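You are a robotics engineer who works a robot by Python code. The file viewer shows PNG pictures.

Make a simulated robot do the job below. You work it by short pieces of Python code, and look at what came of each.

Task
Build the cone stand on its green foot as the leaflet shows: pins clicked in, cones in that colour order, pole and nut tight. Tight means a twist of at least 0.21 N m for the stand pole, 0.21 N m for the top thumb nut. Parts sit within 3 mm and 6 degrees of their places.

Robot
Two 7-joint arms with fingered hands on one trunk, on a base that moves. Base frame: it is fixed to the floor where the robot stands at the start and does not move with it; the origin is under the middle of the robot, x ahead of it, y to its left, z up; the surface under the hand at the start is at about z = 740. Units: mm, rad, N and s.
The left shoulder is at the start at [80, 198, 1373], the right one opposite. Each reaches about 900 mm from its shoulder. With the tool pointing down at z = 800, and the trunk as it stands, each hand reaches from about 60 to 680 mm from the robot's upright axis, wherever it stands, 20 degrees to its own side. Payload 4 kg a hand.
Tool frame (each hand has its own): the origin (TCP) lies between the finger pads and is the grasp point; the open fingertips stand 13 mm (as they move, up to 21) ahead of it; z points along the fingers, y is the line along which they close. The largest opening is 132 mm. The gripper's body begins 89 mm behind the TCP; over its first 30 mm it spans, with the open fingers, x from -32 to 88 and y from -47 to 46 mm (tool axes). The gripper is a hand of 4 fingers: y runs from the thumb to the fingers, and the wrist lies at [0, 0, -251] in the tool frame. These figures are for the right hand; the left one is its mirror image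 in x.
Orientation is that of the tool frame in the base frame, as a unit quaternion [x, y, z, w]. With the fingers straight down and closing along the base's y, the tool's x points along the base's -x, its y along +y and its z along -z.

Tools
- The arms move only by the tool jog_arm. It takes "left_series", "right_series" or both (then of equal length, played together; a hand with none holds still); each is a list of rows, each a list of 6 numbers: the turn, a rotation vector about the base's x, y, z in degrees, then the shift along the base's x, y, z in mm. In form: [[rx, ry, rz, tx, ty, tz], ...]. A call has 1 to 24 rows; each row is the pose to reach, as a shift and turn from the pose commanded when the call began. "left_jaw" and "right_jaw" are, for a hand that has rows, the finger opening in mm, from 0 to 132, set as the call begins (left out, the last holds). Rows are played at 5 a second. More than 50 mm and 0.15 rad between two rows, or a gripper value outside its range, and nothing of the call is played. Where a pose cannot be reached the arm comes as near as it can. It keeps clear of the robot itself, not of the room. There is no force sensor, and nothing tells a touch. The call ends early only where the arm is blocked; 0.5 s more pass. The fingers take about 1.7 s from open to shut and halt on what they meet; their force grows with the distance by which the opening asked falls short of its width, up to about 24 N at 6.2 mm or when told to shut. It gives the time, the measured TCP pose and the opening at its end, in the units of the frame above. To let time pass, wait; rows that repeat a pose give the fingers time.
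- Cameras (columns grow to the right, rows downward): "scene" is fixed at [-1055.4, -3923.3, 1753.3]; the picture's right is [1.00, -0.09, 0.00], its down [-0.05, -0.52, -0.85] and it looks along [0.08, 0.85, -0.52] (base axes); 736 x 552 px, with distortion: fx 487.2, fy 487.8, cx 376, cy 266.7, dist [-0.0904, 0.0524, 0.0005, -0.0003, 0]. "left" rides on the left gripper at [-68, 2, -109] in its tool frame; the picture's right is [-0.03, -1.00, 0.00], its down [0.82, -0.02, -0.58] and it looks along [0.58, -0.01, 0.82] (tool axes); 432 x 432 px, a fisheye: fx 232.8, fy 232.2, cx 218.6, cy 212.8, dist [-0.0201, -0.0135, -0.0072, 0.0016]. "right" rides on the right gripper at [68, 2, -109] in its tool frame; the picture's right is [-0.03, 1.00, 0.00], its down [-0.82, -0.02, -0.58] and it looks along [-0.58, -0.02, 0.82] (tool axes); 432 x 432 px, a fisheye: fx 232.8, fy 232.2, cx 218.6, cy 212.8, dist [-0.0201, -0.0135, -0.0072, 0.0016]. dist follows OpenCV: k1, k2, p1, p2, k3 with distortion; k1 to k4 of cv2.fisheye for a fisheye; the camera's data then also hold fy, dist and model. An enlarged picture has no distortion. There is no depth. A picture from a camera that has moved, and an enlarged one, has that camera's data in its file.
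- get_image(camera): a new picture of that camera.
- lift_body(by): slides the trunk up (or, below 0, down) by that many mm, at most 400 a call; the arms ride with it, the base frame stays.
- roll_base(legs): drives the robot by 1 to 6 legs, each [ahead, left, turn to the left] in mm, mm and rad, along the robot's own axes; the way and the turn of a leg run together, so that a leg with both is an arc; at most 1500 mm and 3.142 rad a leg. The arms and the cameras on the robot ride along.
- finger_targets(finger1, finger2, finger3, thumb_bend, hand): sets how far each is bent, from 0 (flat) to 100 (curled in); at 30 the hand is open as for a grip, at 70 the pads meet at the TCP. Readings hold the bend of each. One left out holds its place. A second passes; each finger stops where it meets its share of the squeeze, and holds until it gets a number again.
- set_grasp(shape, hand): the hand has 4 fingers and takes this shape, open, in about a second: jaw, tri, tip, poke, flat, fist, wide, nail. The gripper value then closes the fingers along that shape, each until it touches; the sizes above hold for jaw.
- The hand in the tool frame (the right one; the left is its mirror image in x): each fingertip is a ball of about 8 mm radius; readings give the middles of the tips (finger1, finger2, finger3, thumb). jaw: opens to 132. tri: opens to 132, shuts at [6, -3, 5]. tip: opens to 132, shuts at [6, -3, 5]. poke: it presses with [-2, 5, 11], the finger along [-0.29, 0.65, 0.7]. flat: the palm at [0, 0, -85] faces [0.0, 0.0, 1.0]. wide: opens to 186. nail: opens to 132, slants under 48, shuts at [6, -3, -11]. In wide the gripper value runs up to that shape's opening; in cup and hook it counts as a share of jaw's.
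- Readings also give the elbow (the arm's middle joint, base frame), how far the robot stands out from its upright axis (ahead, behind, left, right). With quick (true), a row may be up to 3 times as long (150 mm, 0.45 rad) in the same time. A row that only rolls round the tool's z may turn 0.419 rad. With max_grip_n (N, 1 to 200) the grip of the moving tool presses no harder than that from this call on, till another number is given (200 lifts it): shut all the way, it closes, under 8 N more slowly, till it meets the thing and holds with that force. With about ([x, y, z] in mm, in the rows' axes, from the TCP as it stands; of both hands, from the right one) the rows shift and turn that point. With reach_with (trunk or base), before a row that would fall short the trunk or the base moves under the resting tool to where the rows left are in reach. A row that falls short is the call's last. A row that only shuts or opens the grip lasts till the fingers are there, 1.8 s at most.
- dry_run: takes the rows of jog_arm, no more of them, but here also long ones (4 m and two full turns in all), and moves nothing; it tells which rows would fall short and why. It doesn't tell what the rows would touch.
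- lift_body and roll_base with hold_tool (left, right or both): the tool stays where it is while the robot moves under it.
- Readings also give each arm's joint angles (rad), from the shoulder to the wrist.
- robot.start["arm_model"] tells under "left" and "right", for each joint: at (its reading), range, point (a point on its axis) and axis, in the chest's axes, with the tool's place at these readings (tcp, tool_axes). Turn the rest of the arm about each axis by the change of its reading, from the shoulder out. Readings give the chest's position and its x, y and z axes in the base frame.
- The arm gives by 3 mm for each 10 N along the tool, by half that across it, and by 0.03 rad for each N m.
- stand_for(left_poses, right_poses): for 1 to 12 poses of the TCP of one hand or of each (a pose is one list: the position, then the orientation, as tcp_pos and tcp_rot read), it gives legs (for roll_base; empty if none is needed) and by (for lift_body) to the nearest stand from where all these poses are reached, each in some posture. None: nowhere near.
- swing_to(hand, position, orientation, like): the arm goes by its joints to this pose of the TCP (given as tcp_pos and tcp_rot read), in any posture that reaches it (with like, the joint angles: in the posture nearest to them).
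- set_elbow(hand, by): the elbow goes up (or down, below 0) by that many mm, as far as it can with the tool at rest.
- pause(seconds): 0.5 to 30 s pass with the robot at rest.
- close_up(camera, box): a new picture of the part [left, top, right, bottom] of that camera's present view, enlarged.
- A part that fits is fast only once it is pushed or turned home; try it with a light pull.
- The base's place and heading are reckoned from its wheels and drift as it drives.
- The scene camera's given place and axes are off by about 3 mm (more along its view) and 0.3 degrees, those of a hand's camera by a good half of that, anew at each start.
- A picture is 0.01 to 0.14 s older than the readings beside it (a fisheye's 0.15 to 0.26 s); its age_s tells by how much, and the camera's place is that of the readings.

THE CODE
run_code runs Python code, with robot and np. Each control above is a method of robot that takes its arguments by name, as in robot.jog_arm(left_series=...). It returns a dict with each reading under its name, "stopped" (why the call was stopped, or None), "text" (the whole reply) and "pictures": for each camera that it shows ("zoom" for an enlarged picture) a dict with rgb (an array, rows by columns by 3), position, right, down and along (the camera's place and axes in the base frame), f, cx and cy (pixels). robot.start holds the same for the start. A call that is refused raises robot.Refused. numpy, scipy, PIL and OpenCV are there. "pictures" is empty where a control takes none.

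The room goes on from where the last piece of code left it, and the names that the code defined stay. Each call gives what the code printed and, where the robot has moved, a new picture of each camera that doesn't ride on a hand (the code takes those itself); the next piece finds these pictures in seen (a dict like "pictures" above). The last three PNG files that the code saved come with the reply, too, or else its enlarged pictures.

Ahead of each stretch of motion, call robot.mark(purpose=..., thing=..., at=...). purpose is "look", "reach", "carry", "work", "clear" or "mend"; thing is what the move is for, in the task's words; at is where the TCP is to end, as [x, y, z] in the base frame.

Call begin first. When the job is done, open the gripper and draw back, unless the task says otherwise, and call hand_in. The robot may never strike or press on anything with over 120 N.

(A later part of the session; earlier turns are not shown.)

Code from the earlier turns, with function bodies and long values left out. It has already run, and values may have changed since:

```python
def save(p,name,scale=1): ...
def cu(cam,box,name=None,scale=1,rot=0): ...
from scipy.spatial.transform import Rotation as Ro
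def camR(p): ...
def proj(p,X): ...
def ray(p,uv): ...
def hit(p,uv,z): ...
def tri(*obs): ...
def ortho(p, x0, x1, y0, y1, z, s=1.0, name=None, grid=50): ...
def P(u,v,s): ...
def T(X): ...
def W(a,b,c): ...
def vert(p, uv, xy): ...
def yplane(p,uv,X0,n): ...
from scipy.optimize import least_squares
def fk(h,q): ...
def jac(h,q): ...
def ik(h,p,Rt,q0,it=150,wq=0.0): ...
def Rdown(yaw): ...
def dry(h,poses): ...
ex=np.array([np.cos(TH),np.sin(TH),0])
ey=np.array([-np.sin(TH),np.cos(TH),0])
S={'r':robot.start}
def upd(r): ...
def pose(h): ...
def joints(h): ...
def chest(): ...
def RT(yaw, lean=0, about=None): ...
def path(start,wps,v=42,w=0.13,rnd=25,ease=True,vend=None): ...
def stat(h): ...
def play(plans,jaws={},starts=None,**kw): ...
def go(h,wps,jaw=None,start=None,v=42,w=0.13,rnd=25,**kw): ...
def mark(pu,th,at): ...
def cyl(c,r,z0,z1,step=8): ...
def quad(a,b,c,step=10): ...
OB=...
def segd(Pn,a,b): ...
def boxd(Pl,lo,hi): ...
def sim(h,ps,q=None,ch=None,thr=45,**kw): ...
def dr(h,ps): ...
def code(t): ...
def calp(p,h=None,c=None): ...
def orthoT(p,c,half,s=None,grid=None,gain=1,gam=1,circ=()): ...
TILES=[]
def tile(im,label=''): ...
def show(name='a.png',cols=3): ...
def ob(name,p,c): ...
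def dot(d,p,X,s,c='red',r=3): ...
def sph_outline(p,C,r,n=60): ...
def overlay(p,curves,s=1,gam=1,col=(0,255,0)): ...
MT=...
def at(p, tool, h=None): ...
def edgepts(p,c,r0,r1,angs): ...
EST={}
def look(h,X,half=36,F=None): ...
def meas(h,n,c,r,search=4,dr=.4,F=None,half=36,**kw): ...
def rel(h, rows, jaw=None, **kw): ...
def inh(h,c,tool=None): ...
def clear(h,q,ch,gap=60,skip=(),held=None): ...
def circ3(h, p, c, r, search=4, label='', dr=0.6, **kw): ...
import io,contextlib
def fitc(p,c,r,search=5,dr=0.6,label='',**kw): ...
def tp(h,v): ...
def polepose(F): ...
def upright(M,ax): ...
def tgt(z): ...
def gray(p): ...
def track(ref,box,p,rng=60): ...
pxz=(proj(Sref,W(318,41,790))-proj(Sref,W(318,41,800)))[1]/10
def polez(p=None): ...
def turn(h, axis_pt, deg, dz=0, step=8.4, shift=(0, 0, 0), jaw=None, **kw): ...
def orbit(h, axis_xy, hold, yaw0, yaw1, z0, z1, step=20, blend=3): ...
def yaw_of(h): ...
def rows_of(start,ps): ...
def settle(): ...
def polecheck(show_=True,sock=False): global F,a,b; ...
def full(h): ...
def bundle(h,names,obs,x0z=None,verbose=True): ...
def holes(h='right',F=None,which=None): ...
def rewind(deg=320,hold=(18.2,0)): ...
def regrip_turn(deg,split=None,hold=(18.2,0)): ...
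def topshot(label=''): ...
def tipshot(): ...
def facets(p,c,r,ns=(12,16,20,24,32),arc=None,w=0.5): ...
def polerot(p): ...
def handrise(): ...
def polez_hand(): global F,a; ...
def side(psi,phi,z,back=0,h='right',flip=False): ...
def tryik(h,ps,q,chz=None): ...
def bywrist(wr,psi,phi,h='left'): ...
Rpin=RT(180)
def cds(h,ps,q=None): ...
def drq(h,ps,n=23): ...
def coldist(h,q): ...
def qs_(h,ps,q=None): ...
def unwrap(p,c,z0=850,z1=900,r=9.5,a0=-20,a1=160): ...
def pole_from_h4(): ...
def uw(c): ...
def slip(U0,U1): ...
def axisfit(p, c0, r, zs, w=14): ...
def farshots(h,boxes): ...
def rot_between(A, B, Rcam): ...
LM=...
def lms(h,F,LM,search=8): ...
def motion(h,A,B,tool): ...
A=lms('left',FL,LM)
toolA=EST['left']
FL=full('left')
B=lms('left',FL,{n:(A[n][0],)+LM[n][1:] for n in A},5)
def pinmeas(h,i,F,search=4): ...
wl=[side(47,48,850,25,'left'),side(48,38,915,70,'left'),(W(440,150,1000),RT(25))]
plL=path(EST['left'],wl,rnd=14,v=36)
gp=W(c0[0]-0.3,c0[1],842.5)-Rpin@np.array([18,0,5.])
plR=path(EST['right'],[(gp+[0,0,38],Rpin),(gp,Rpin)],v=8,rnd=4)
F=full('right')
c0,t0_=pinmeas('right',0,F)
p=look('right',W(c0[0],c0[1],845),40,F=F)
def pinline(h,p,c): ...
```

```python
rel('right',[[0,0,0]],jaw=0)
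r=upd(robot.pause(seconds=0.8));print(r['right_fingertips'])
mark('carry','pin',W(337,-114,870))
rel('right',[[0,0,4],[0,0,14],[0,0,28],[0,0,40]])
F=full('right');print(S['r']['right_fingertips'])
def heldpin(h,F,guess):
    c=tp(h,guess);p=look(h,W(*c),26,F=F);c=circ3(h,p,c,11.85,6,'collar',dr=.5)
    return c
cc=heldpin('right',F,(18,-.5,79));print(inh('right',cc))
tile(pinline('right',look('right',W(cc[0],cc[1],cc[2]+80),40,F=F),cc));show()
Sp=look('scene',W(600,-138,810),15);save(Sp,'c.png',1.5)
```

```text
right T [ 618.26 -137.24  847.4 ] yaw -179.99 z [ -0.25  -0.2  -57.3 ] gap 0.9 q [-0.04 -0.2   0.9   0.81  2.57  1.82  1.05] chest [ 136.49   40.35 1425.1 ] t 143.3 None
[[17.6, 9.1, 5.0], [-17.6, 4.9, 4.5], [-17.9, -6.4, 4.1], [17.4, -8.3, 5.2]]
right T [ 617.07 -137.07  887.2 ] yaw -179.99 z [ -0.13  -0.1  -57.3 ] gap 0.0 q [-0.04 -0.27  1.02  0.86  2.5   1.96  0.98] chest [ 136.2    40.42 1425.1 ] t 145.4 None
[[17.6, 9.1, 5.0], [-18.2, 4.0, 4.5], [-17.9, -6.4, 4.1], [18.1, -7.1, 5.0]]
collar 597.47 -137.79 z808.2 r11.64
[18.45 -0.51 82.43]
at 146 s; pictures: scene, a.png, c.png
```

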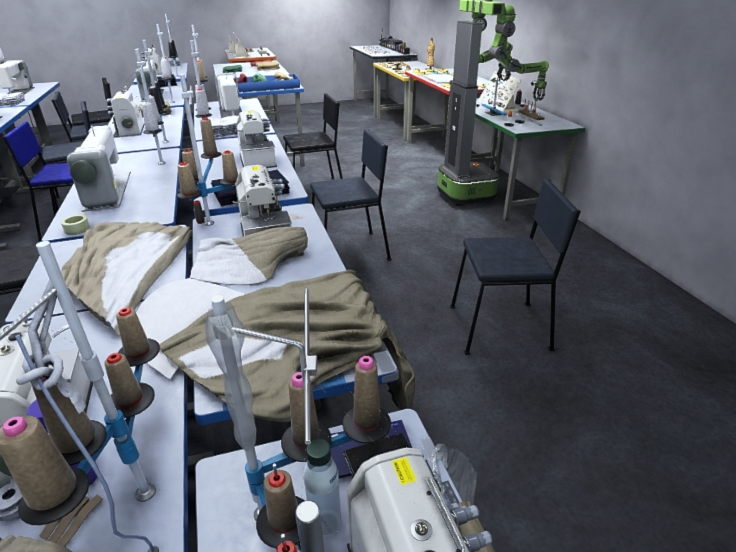

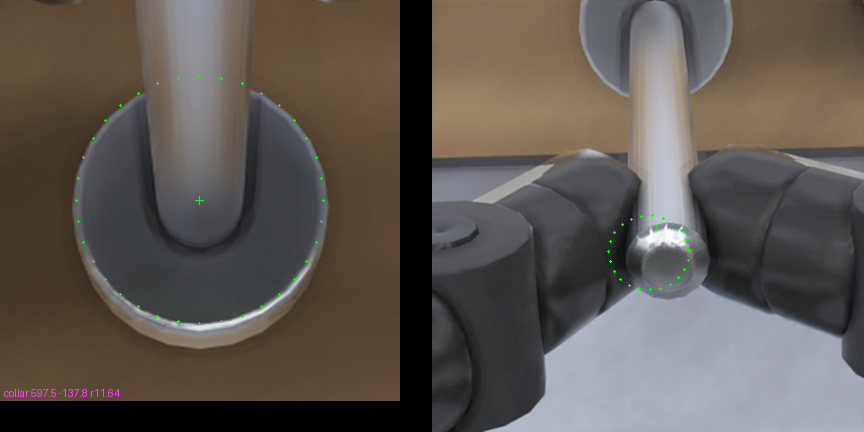

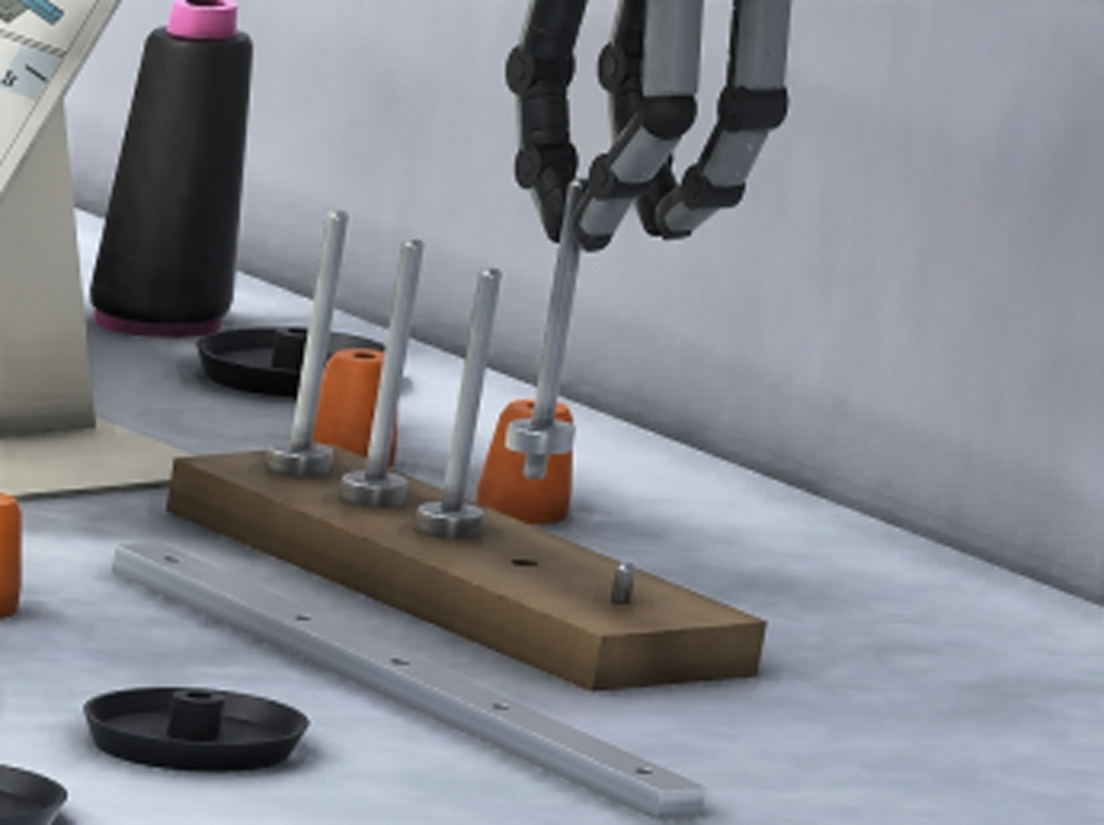

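```python
def caps(h,q,ch):
    p,M,pts,axs=fk(h,q);c,C=ch;p=c+C@p;M=C@M;pts=c+pts@C.T;wr=p-251*M[:,2];sx=1 if h=='right' else -1
    L=[(pts[1],pts[2],65),(pts[2],pts[3],65),(pts[3],wr,48),(wr,wr,62),(wr,p-100*M[:,2],50),(p-80*M[:,2],p-30*M[:,2],58),(p+M@[70*sx,0,-115],p+M@[70*sx,0,-115],22)]
    return [(np.linspace(a_,b_,8),r_) for a_,b_,r_ in L]
def armarm(plL,plR):
    ch=chest();n=max(len(plL),len(plR));q={'left':joints('left'),'right':joints('right')};best=(1e9,0)
    for i in range(n):
        C={}
        for h,pl_ in (('left',plL),('right',plR)):
            if i<len(pl_): q[h]=ik(h,ch[1].T@(pl_[i][0]-ch[0]),ch[1].T@pl_[i][1],q[h])[0]
            C[h]=caps(h,q[h],ch)
        d=min(np.linalg.norm(A_[:,None]-B_[None],axis=2).min()-r1-r2 for A_,r1 in C['left'] for B_,r2 in C['right'])
        best=min(best,(round(d),i))
    print('arm-arm',best)
BH={'h1':np.array([319.4,-114,784.3]),'h2':np.array([319.1,-24,784.3]),'h4':np.array([318.5,106,784.3]),'h5':np.array([318.2,196,784.3])}
OB.pop('pin1')
for i,y in ((2,-88),(3,-38),(4,12.2)): OB['pin%d'%i]=cyl((599.5,y),4,760,855)
HPIN={'right':np.array([18.3,-0.6,79.0])}
tg=W(BH['h1'][0],BH['h1'][1],784.3+17.5+5)-Rpin@HPIN['right']
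plR=path(EST['right'],[(W(480,-140,905),Rpin),(tg+W(12,0,12),Rpin),(tg,Rpin)],v=32,rnd=12)
sim('right',plR,gap=8,thr=60,held=((6,-12,0),(30,12,97)));print(drq('right',plR));qs_('right',plR)
FL=full('left');RL0=RT(0)
gL=W(599.5,12.2,842.5)-RL0@np.array([-18,0,5.])
plL=[EST['left']]*6+path(EST['left'],[(W(490,20,985),RT(8)),(W(575,-6,935),RL0),(gL+[0,0,45],RL0),(gL,RL0)],v=34,rnd=12)
sim('left',plL,gap=26,thr=60);print(drq('left',plL));armarm(plL,plR)
```

```text
right 11 rows; ik err 0.2 q [-0.34 -1.15  0.83  1.85  2.55  1.85  1.33] {'pin2': (34, 'held', 0), 'bar': (5, 'held', 10), 'or1': (45, 'held', 6)}
every row is in reach
-0.05/-0.34/111 -0.05/-0.48/97 -0.06/-0.62/87 -0.06/-0.75/83 -0.07/-0.88/82 -0.10/-0.98/86 -0.14/-1.08/91 -0.20/-1.15/98 -0.27/-1.15/113 -0.32/-1.15/122 -0.34/-1.15/124
camera/readings differ [-3.6   2.23 -0.65]
left 18 rows; ik err 0.2 q [-0.51  0.24  0.29  1.04  0.61 -1.91 -0.45] {'leaflet': (11, 'fing', 12), 'pin2': (50, 'fing', 17), 'pin3': (6, 'fing', 17), 'pin4': (7, 'fing', 16)}
every row is in reach
arm-arm (75, 10)
at 146 s; pictures: scene
```

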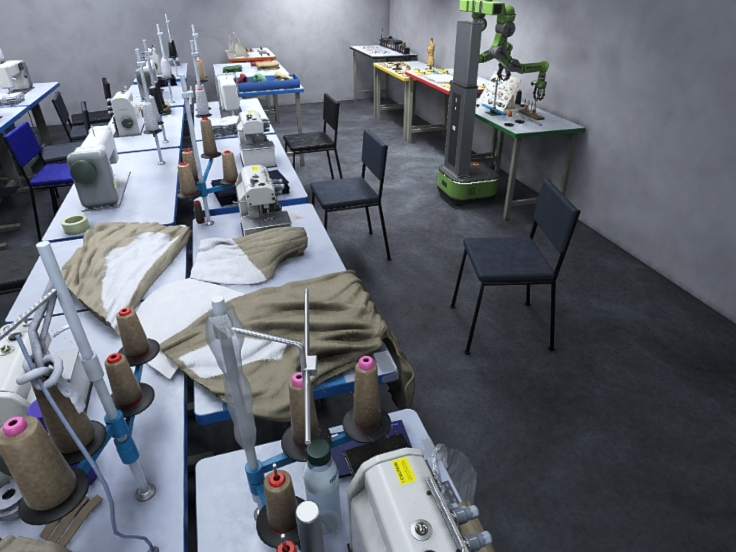

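```python
cn=[W(574,71,1004),W(426,67,741),W(563,494,1004)]
im=overlay(FL,[proj(FL,np.array(cn))],2,col=(255,0,0));im.save('b.png')
F=full('right');im=overlay(F,[proj(F,np.array(cn))],2,col=(255,0,0));im.save('a.png')
```

```text
at 146 s; pictures: b.png, a.png
```

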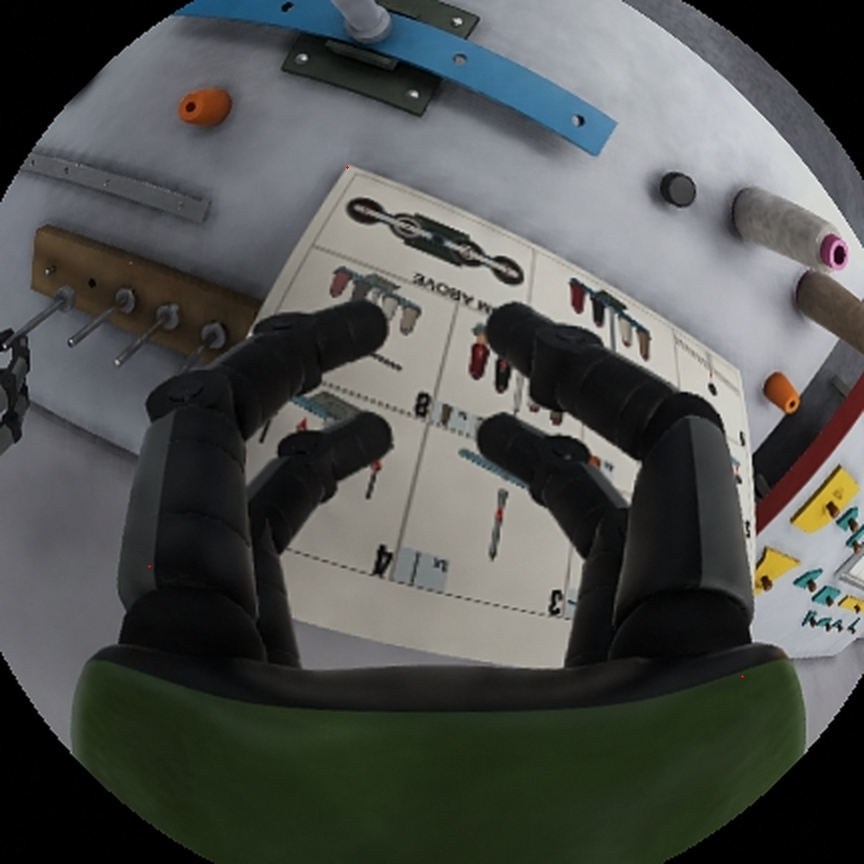

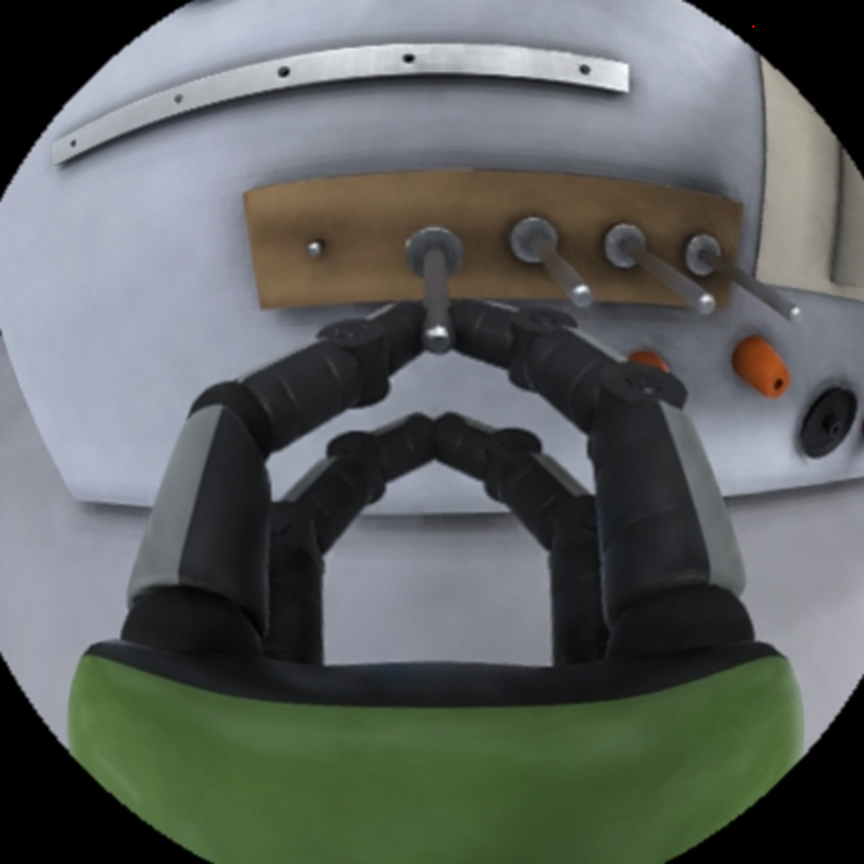

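```python
plL=[EST['left']]*5+path(EST['left'],[(W(480,10,990),RT(8)),(W(575,-12,935),RL0),(gL+W(0,-6,45),RL0),(gL+[0,0,24],RL0)],v=34,rnd=12)
sim('left',plL,gap=22,thr=40);armarm(plL,plR)
mark('carry','pin',tg)
play({'left':plL,'right':plR},{'left':21},{'left':EST['left'],'right':EST['right']})
def pinpose(h,F):
    c=tp(h,HPIN[h]);c=fitc(look(h,W(*c),26,F=F),c,11.8,5,.25,'collar')
    p=look(h,W(c[0],c[1],c[2]+80),26,F=F);x=T(EST[h][1][:,0])*(1 if h=='right' else -1);ang=np.degrees(np.arctan2(-x[1],-x[0]))
    t=fitc(p,c+[0,0,85.5],4.0,4,0,'top',arc=(ang-100,ang+100))
    return c,t
F=full('right');cc,tt=pinpose('right',F);print(inh('right',cc),inh('right',tt))
H=holes('right',F,('h2','h4','h5'));show(cols=3);save(F,'b.png',2)
save(look('scene',W(319,-114,810),15),'c.png',1.5)
```

```text
left 17 rows; ik err 0.2 q [-0.51  0.21  0.35  1.08  0.67 -2.01 -0.39] {'leaflet': (14, 'body', 16), 'pin3': (20, 'fing', 16), 'pin4': (9, 'fing', 16)}
arm-arm (58, 9)
left T [616.39   8.32 872.5 ] yaw 0.01 z [ -0.09   0.24 -57.3 ] gap 19.9 q [-0.52  0.17  0.47  0.98  0.65 -1.99 -0.4 ] chest [ 134.68   40.05 1423.4 ] t 149.7 None
right T [ 335.75 -115.36  886.4 ] yaw -179.99 z [  0.21  -0.14 -57.3 ] gap 0.2 q [-0.34 -1.16  0.83  1.86  2.56  1.85  1.33] chest [ 134.68   40.05 1423.4 ] t 149.7 None
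collar 315.82 -115.75 z807.2 r11.83
top 315.49 -113.91 z892.7 r4.00
[19.6  -0.61 79.  ] [19.8   1.16 -6.5 ]
h2 318.71 -24.93 z784.3 r4.49
h4 317.99 104.97 z784.3 r4.37
h5 317.62 194.82 z784.3 r4.38
at 150 s; pictures: scene, a.png, b.png, c.png
```

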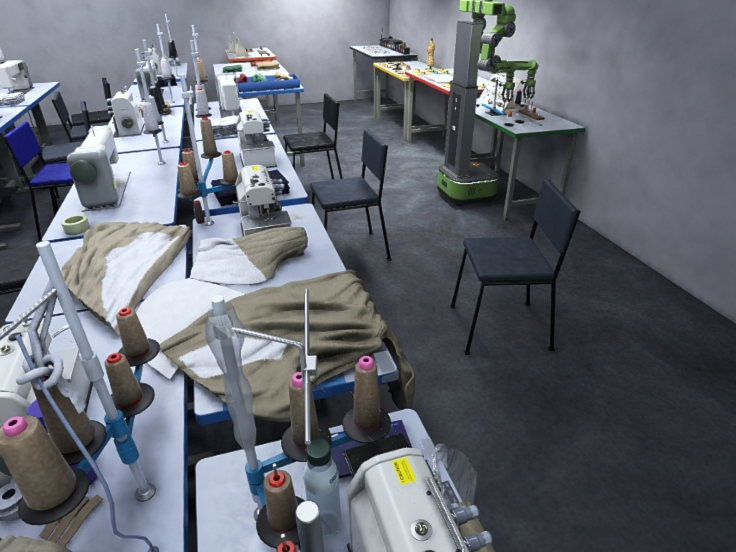

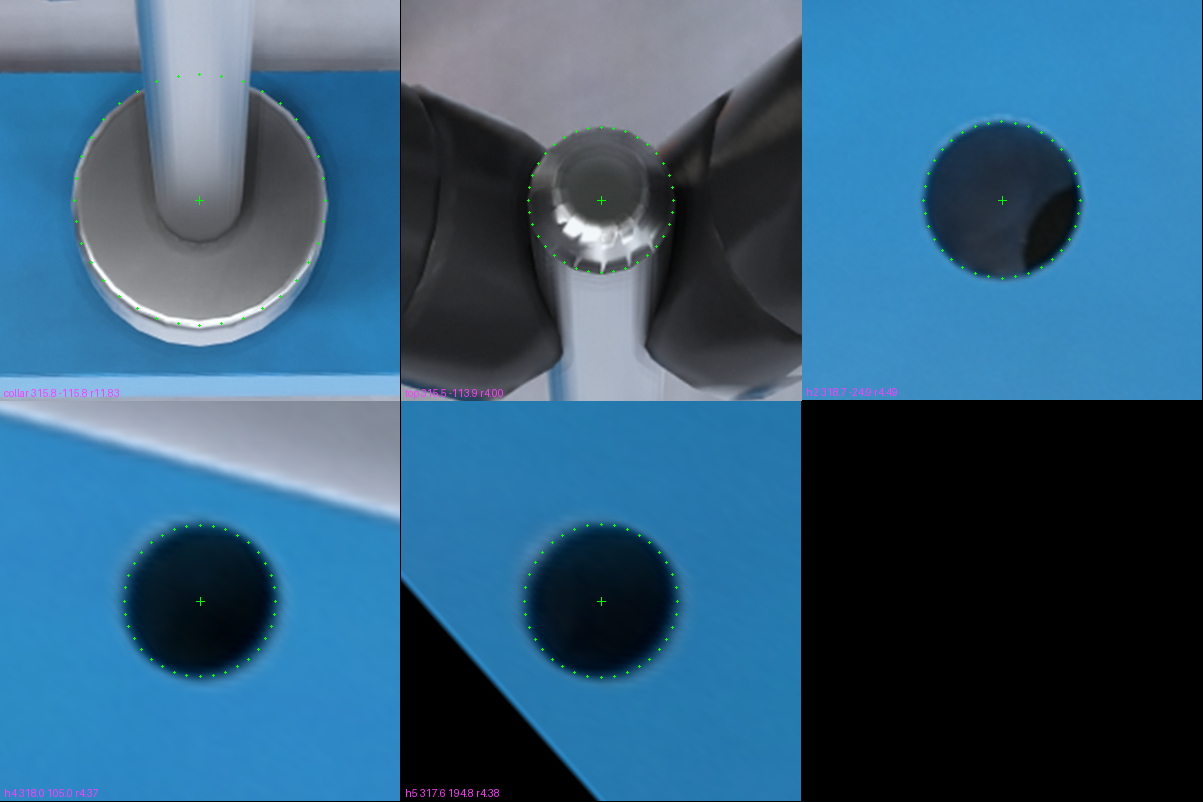

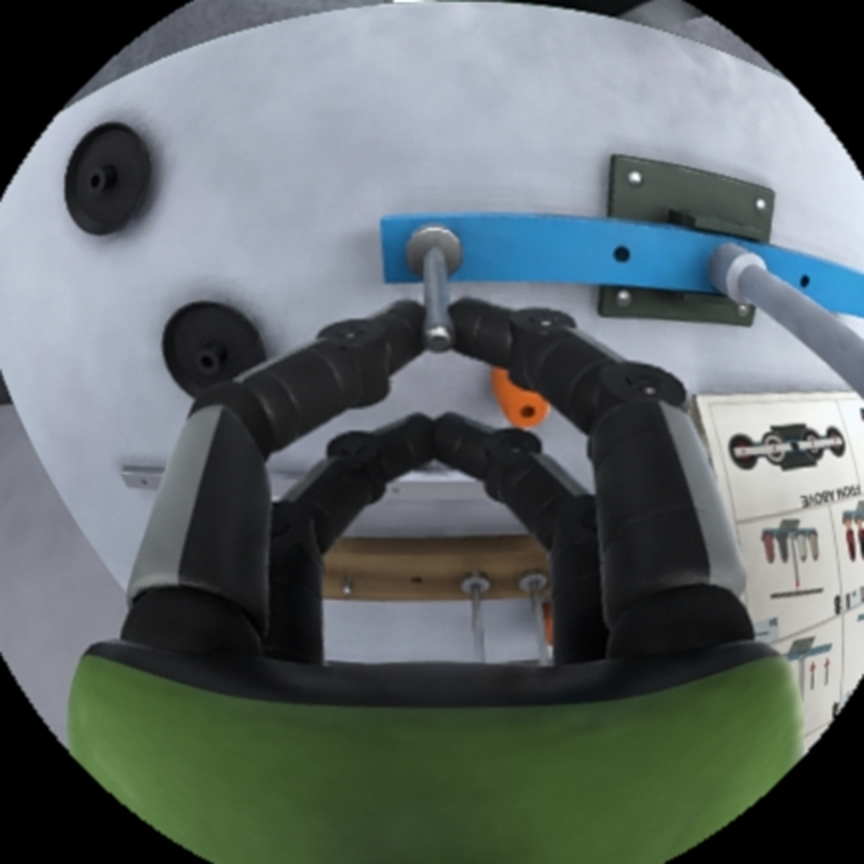

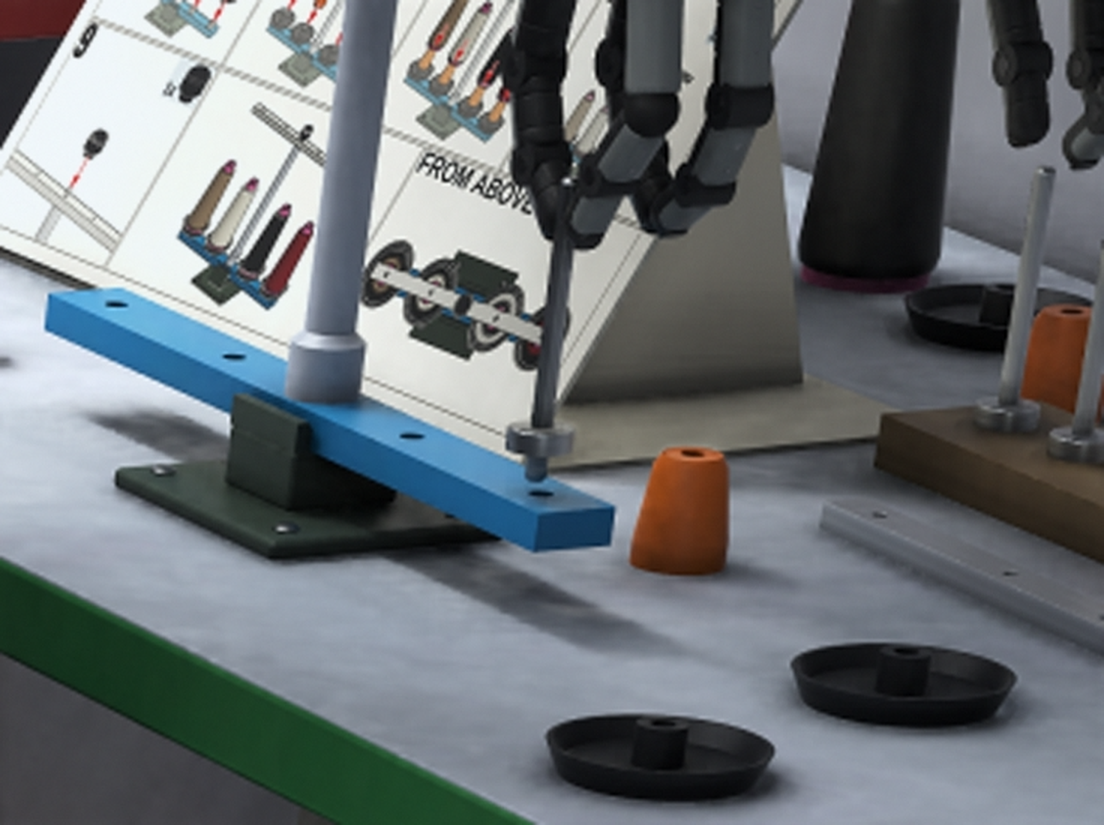

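```python
def target_from(H,n):
    s={'h1':-155,'h2':-65,'h4':65,'h5':155};k=list(H);A_=np.array([[1,s[j]] for j in k],float)
    co=np.linalg.lstsq(A_,np.array([H[j] for j in k]),rcond=None)[0];return np.array([1,s[n]])@co
def aim_pin(h,cc,tt,tgt_,gap,straight=True):
    c_,t_=inh(h,cc),inh(h,tt);ax=(c_-t_)/np.linalg.norm(c_-t_);tip=c_+17.5*ax
    M=upright(EST[h][1],ax) if straight else EST[h][1]
    now=T(EST[h][0]+EST[h][1]@tip);print('tip - hole',now-tgt_,'lean',np.degrees(T(EST[h][1]@ax))[:2])
    return W(tgt_[0],tgt_[1],784.3+gap)-M@tip,M
H.pop('h5');tg_=target_from(H,'h1')
g=aim_pin('right',cc,tt,tg_,2.0)
play({'right':path(EST['right'],[g],v=3,w=0.015,ease=False)},{},{'right':EST['right']})
F=full('right');cc,tt=pinpose('right',F);H=holes('right',F,('h2','h4'));TILES.clear();tg_=target_from(H,'h1')
g=aim_pin('right',cc,tt,tg_,0,False)
SP0=look('scene',W(319,-114,810),15);save(SP0,'c.png',1.5)
```

```text
tip - hole [-3.33 -1.27  5.44] lean [ 0.22 -1.24]
right T [ 340.79 -114.87  881.6 ] yaw 179.89 z [ -0.1    1.16 -57.29] gap 0.2 q [-0.28 -1.12  0.78  1.89  2.57  1.87  1.26] chest [ 134.42   39.8  1421.8 ] t 150.9 None
collar 320.35 -113.81 z802.9 r11.73
top 320.46 -113.71 z888.4 r4.00
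h2 319.49 -23.67 z784.3 r4.49
h4 318.96 105.96 z784.3 r4.37
tip - hole [ 0.46 -0.42  1.14] lean [-0.07 -0.07]
at 151 s; pictures: scene, c.png
```

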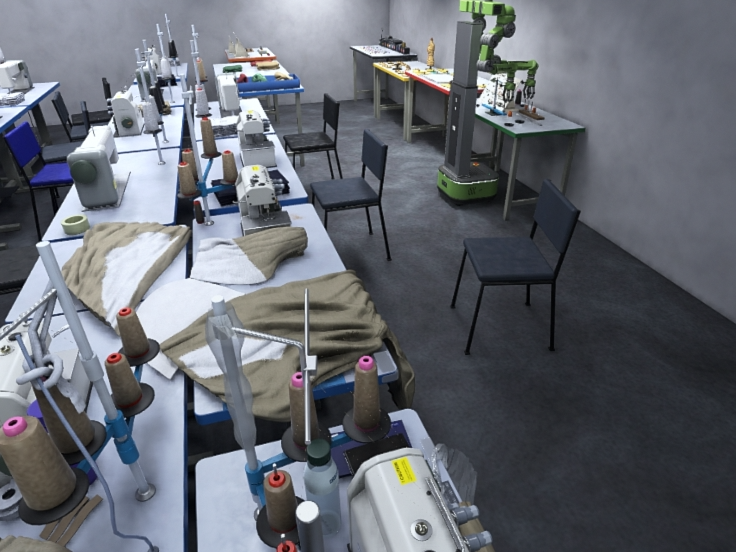

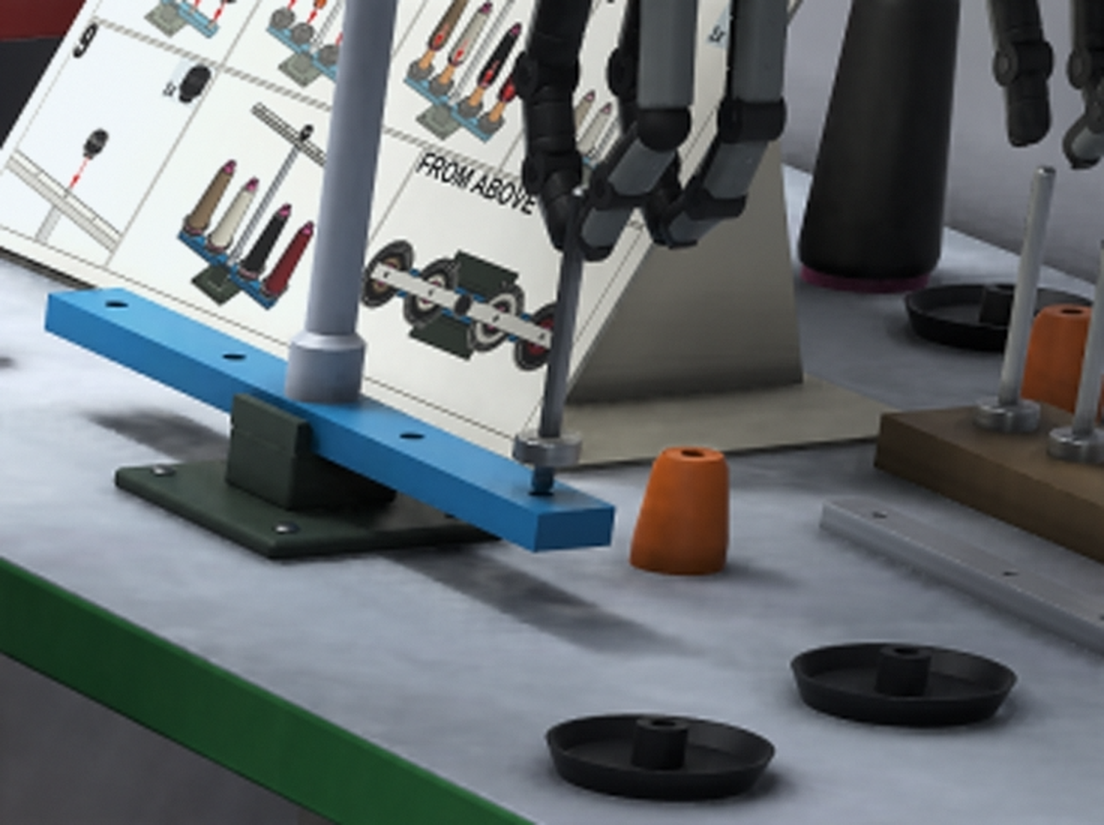

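```python
mark('work','pin',EST['right'][0]-[0,0,14])
def collartrack(ref,X,half=15):
    p=look('scene',W(X[0],X[1],810),half);return p
uvc=proj(SP0,W(*cc));print(uvc)
rel('right',[[-0.4,0.4,-2],[-0.4,0.4,-6],[-0.4,0.4,-10],[-0.4,0.4,-13],[-0.4,0.4,-16]])
F=full('right');print(T(EST['right'][0]),S['r']['right_fingertips'])
SP1=look('scene',W(319,-114,810),15);d,c_=track(SP0,(342,286,390,306),SP1,35);print(d/pxz,c_);save(SP1,'c.png',1.5)
save(look('right',W(319,-114,830),60,F=F),'b.png',2)
```

```text
[370.77 293.38]
right T [ 341.94 -115.64  866.5 ] yaw 179.90 z [ -0.23   1.06 -57.29] gap 0.0 q [-0.28 -1.04  0.68  1.9   2.57  1.86  1.26] chest [ 136.48   40.77 1420.1 ] t 152.9 None
[ 341.02 -114.98  866.63] [[18.0, 4.0, 3.0], [-18.2, 4.0, 4.5], [-17.9, -6.4, 4.1], [17.7, -3.7, 2.8]]
[-3.01  8.85] 0.89102155
at 153 s; pictures: scene, c.png, b.png
```

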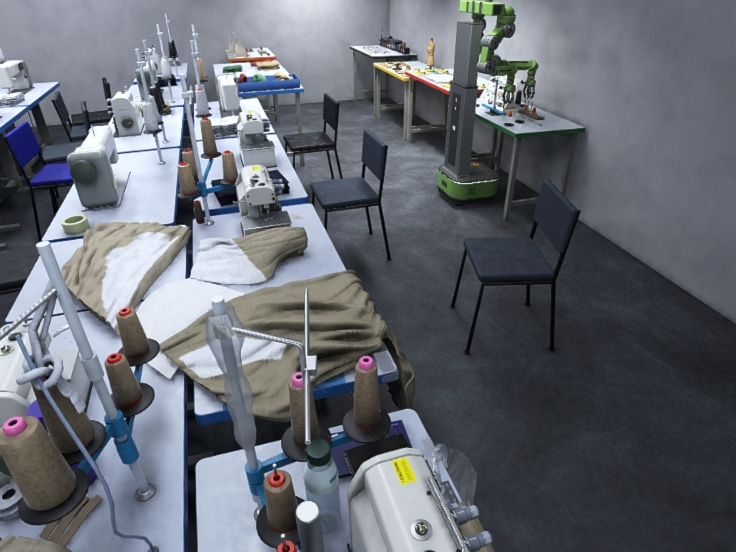

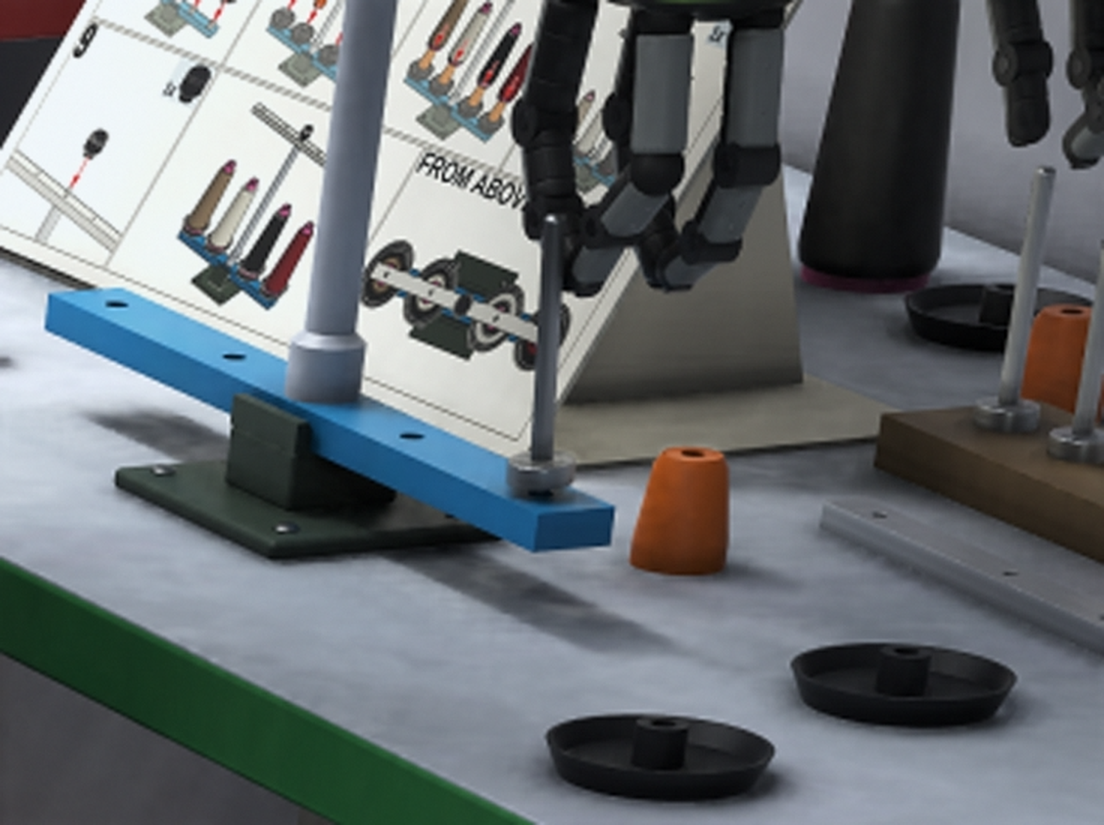

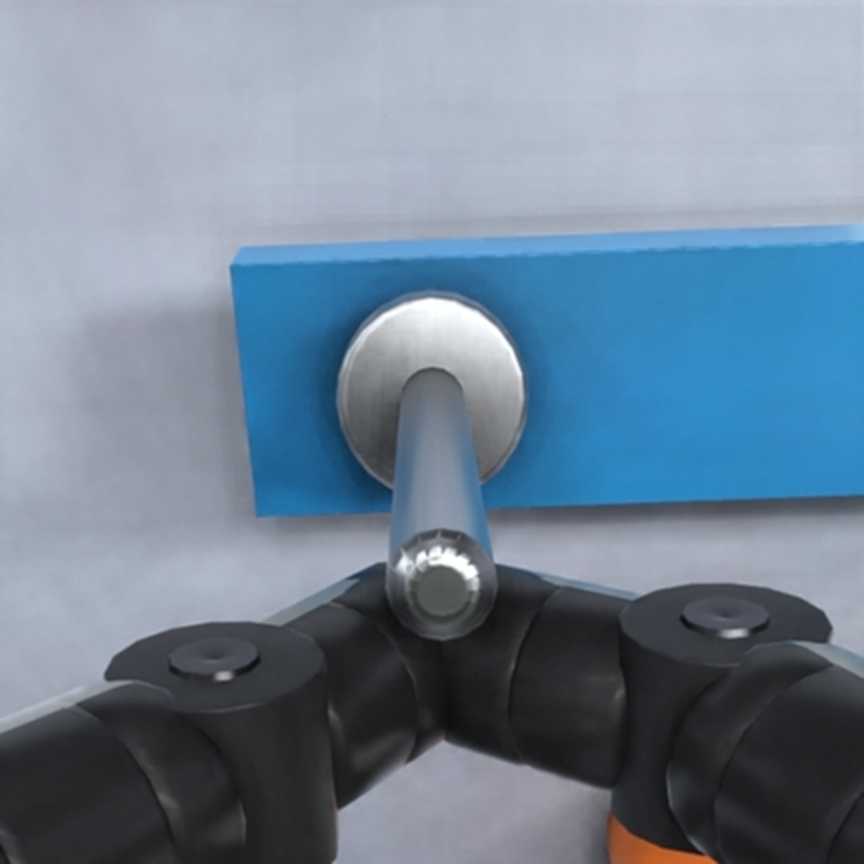

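```python
def pintop(h,F,c,search=8):
    p=look(h,W(*c),26,F=F);o=T(p['position']);ang=np.degrees(np.arctan2(c[1]-o[1],c[0]-o[0]))
    return fitc(p,np.array(c,float),4.0,search,0,'top',arc=(ang-110,ang+110))
t=pintop('right',F,(313,-114,879.6));H=holes('right',F,('h2','h4'));tg_=target_from(H,'h1');print(t,tg_,tp('right',(18,0,4)))
show()
```

```text
top 305.06 -113.95 z879.6 r4.00
h2 319.05 -24.46 z784.3 r4.48
h4 318.43 104.96 z784.3 r4.39
[ 305.06 -113.95  879.6 ] [ 319.48 -114.05  784.3 ] [ 323.   -114.92  862.7 ]
at 153 s; pictures: a.png
```

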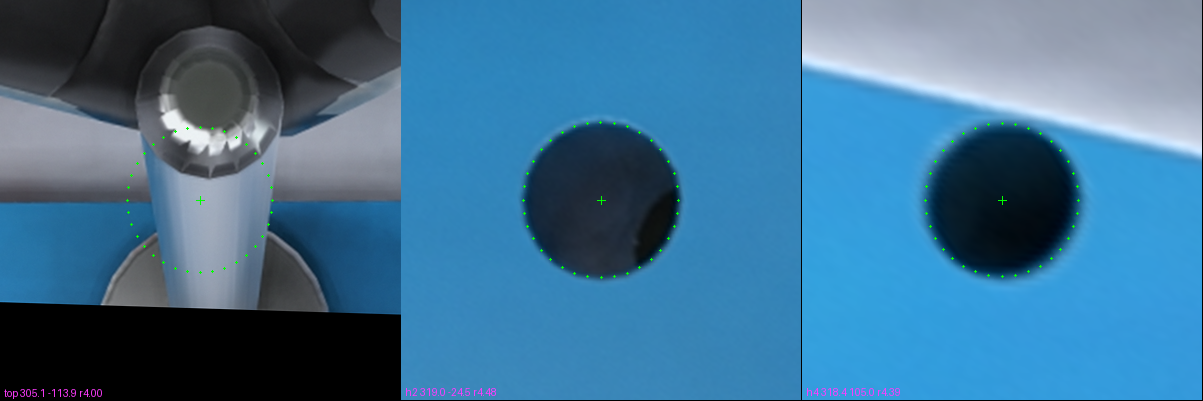

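```python
mark('mend','pin',W(330,-114,897))
rel('right',[[1.5,0,8],[2,0,22],[0,0,31],[-9,0.5,32]])
F=full('right');print(T(EST['right'][0]),tp('right',(18,0,4)),S['r']['right_fingertips'])
c=fitc(look('right',W(319,-114,794),26,F=F),np.array([318.5,-114,794.]),11.8,4,.25,'collar')
tile(look('right',W(311,-114,880),40,F=F));show()
SP1=look('scene',W(319,-114,810),15);save(SP1,'c.png',1.5)
```

```text
right T [ 331.03 -113.15  897.1 ] yaw -179.86 z [ -0.09   1.28 -57.29] gap 0.0 q [-0.31 -1.05  0.62  2.07  2.5   1.99  1.22] chest [ 135.69   40.44 1417.5 ] t 155.3 None
[ 331.33 -112.94  897.69] [ 313.33 -112.89  893.72] [[18.0, 4.0, 3.0], [-18.2, 4.0, 4.5], [-17.9, -6.4, 4.1], [17.7, -3.7, 2.8]]
collar 318.44 -113.96 z794.0 r11.84
at 156 s; pictures: scene, a.png, c.png
```

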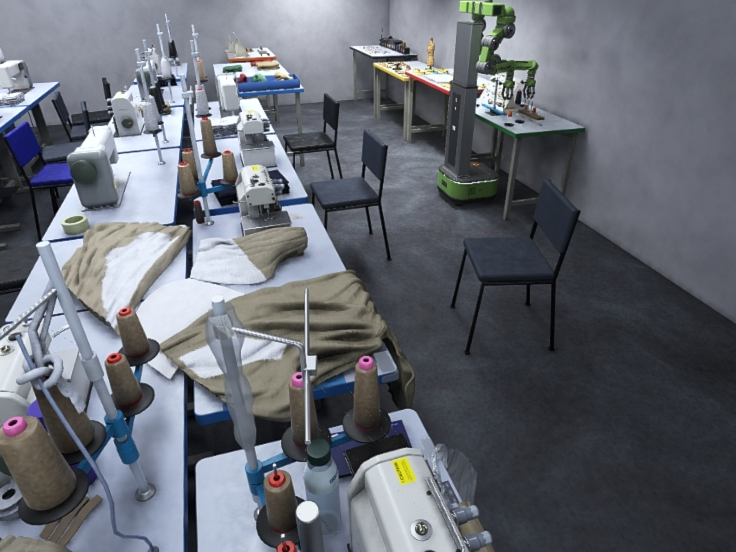

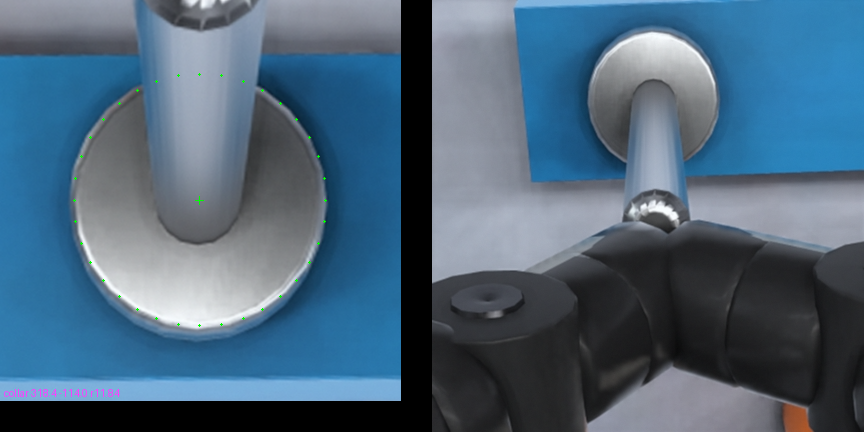

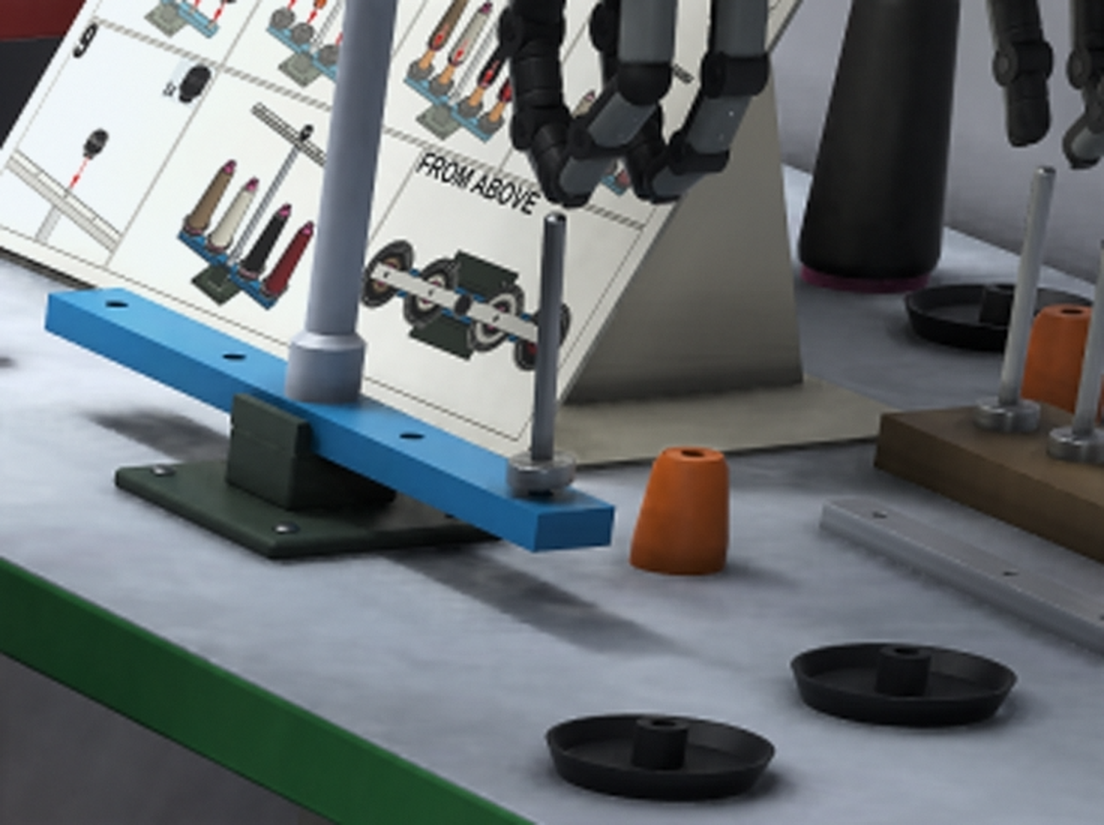

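```python
rel('right',[[-2.5,-0.8,-1.5],[-2.5,-0.8,-4],[-2.5,-0.8,-6],[1,-0.8,-6.3],[5.5,-0.8,-6.3]])
F=full('right');print(T(EST['right'][0]),tp('right',(18,0,4)),S['r']['right_fingertips'])
c=fitc(look('right',W(319,-114,794),26,F=F),np.array([318.5,-114,794.]),11.8,4,.25,'collar')
tile(look('right',W(315,-114,870),40,F=F));show()
SP1=look('scene',W(319,-114,810),15);save(SP1,'c.png',1.5);d,c_=track(SP0,(342,286,390,306),SP1,35);print(d/pxz,c_)
```

```text
right T [ 336.84 -114.17  893.8 ] yaw -179.86 z [ -0.19   1.41 -57.28] gap 0.4 q [-0.28 -1.03  0.62  2.05  2.5   2.    1.2 ] chest [ 135.68   40.85 1417.5 ] t 157.2 None
[ 337.34 -113.62  894.41] [ 319.33 -113.56  890.46] [[17.6, 2.9, 1.9], [-18.2, 4.0, 4.5], [-17.9, -6.4, 4.1], [18.1, -3.7, 3.6]]
collar 319.62 -114.30 z794.0 r11.90
[-1.67  8.37] 0.9410983
at 158 s; pictures: scene, a.png, c.png
```

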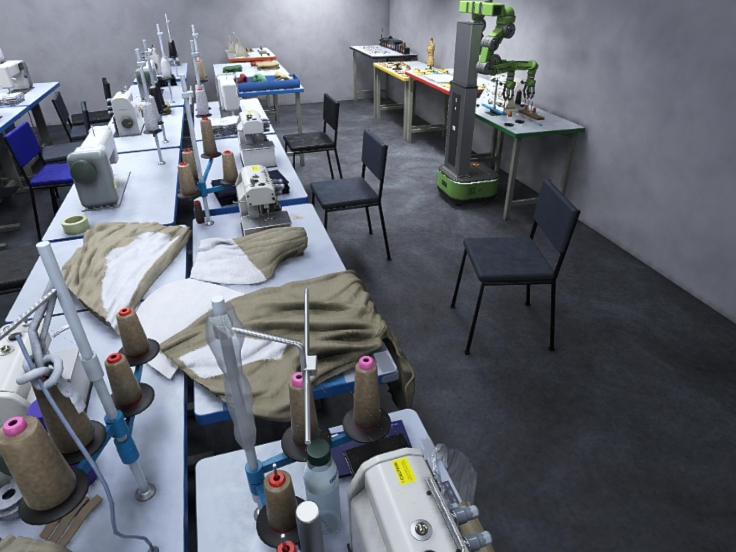

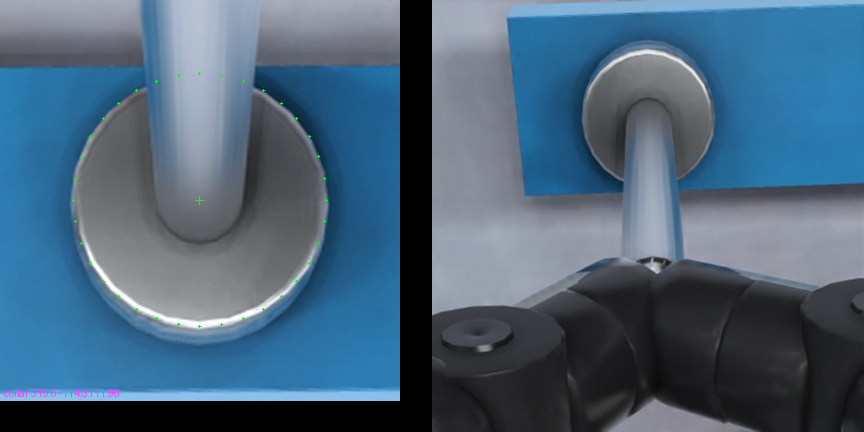

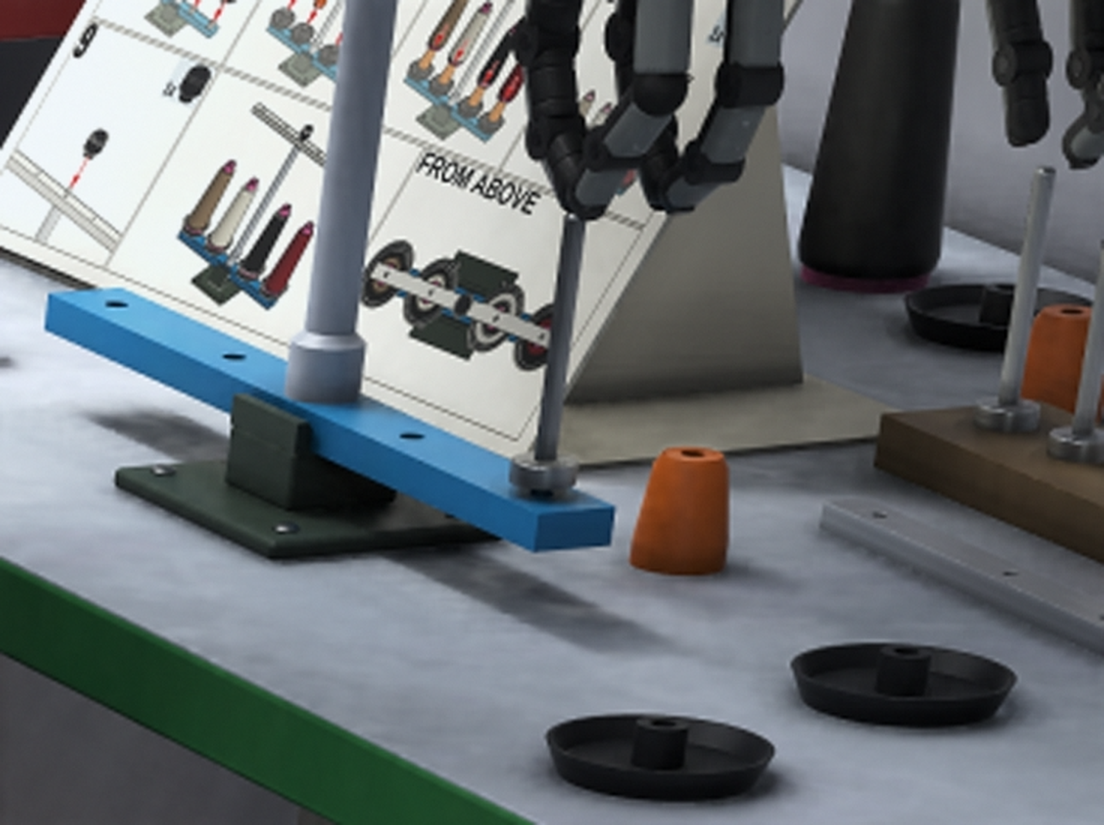

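```python
def pinz(): 
    d,m=track(SP0,(342,286,390,306),look('scene',W(319,-114,810),15),35);print('pin moved',d/pxz,m)
pinz()
mark('work','pin',W(337.3,-113.6,884))
rel('right',[[0,0,-3],[0,0,-6],[0,0,-9]])
pinz()
tile(look('scene',W(319,-114,810),15));tile(look('scene',W(319,-114,850),40));F=full('right');tile(F);show()
```

```text
pin moved [-1.67  8.37] 0.94103944
right T [ 338.86 -114.33  888.6 ] yaw -179.86 z [ -0.19   1.41 -57.28] gap 0.4 q [-0.27 -0.99  0.56  2.07  2.5   2.02  1.18] chest [ 134.83   41.14 1414.  ] t 158.8 None
pin moved [-2.4  13.13] 0.8472875
at 159 s; pictures: scene
```

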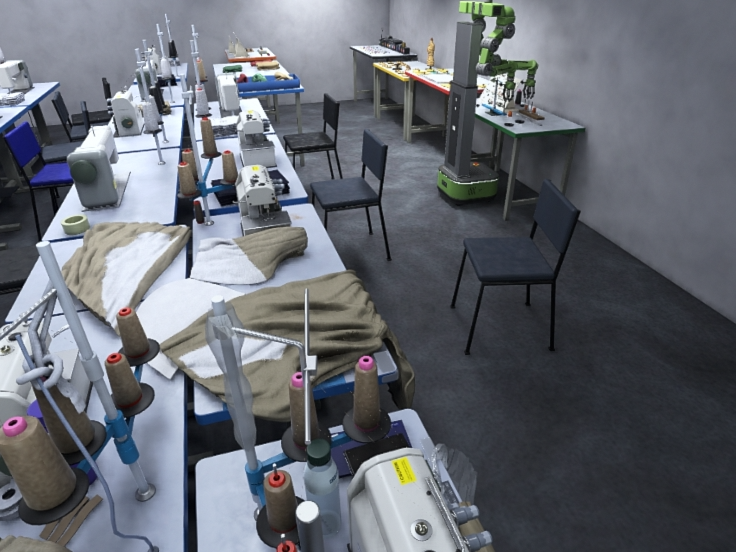

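View a.png

```text
The path a.png is not an absolute path, it should start with `/`. Maybe you meant /a.png?
```

```python
F=full('right');stat('right')
tile(look('scene',W(319,-114,810),15));tile(look('scene',W(319,-114,850),40));tile(F);tile(look('right',W(319,-114,791),26,F=F));show('b.png',2)
```

```text
right T [ 338.86 -114.33  888.5 ] yaw -179.99 z [ -0.31   1.3  -57.28] gap 0.5 q [-0.27 -0.99  0.56  2.07  2.5   2.02  1.18] chest [ 134.9    41.03 1413.9 ] t 159.3 None
at 159 s; pictures: b.png
```

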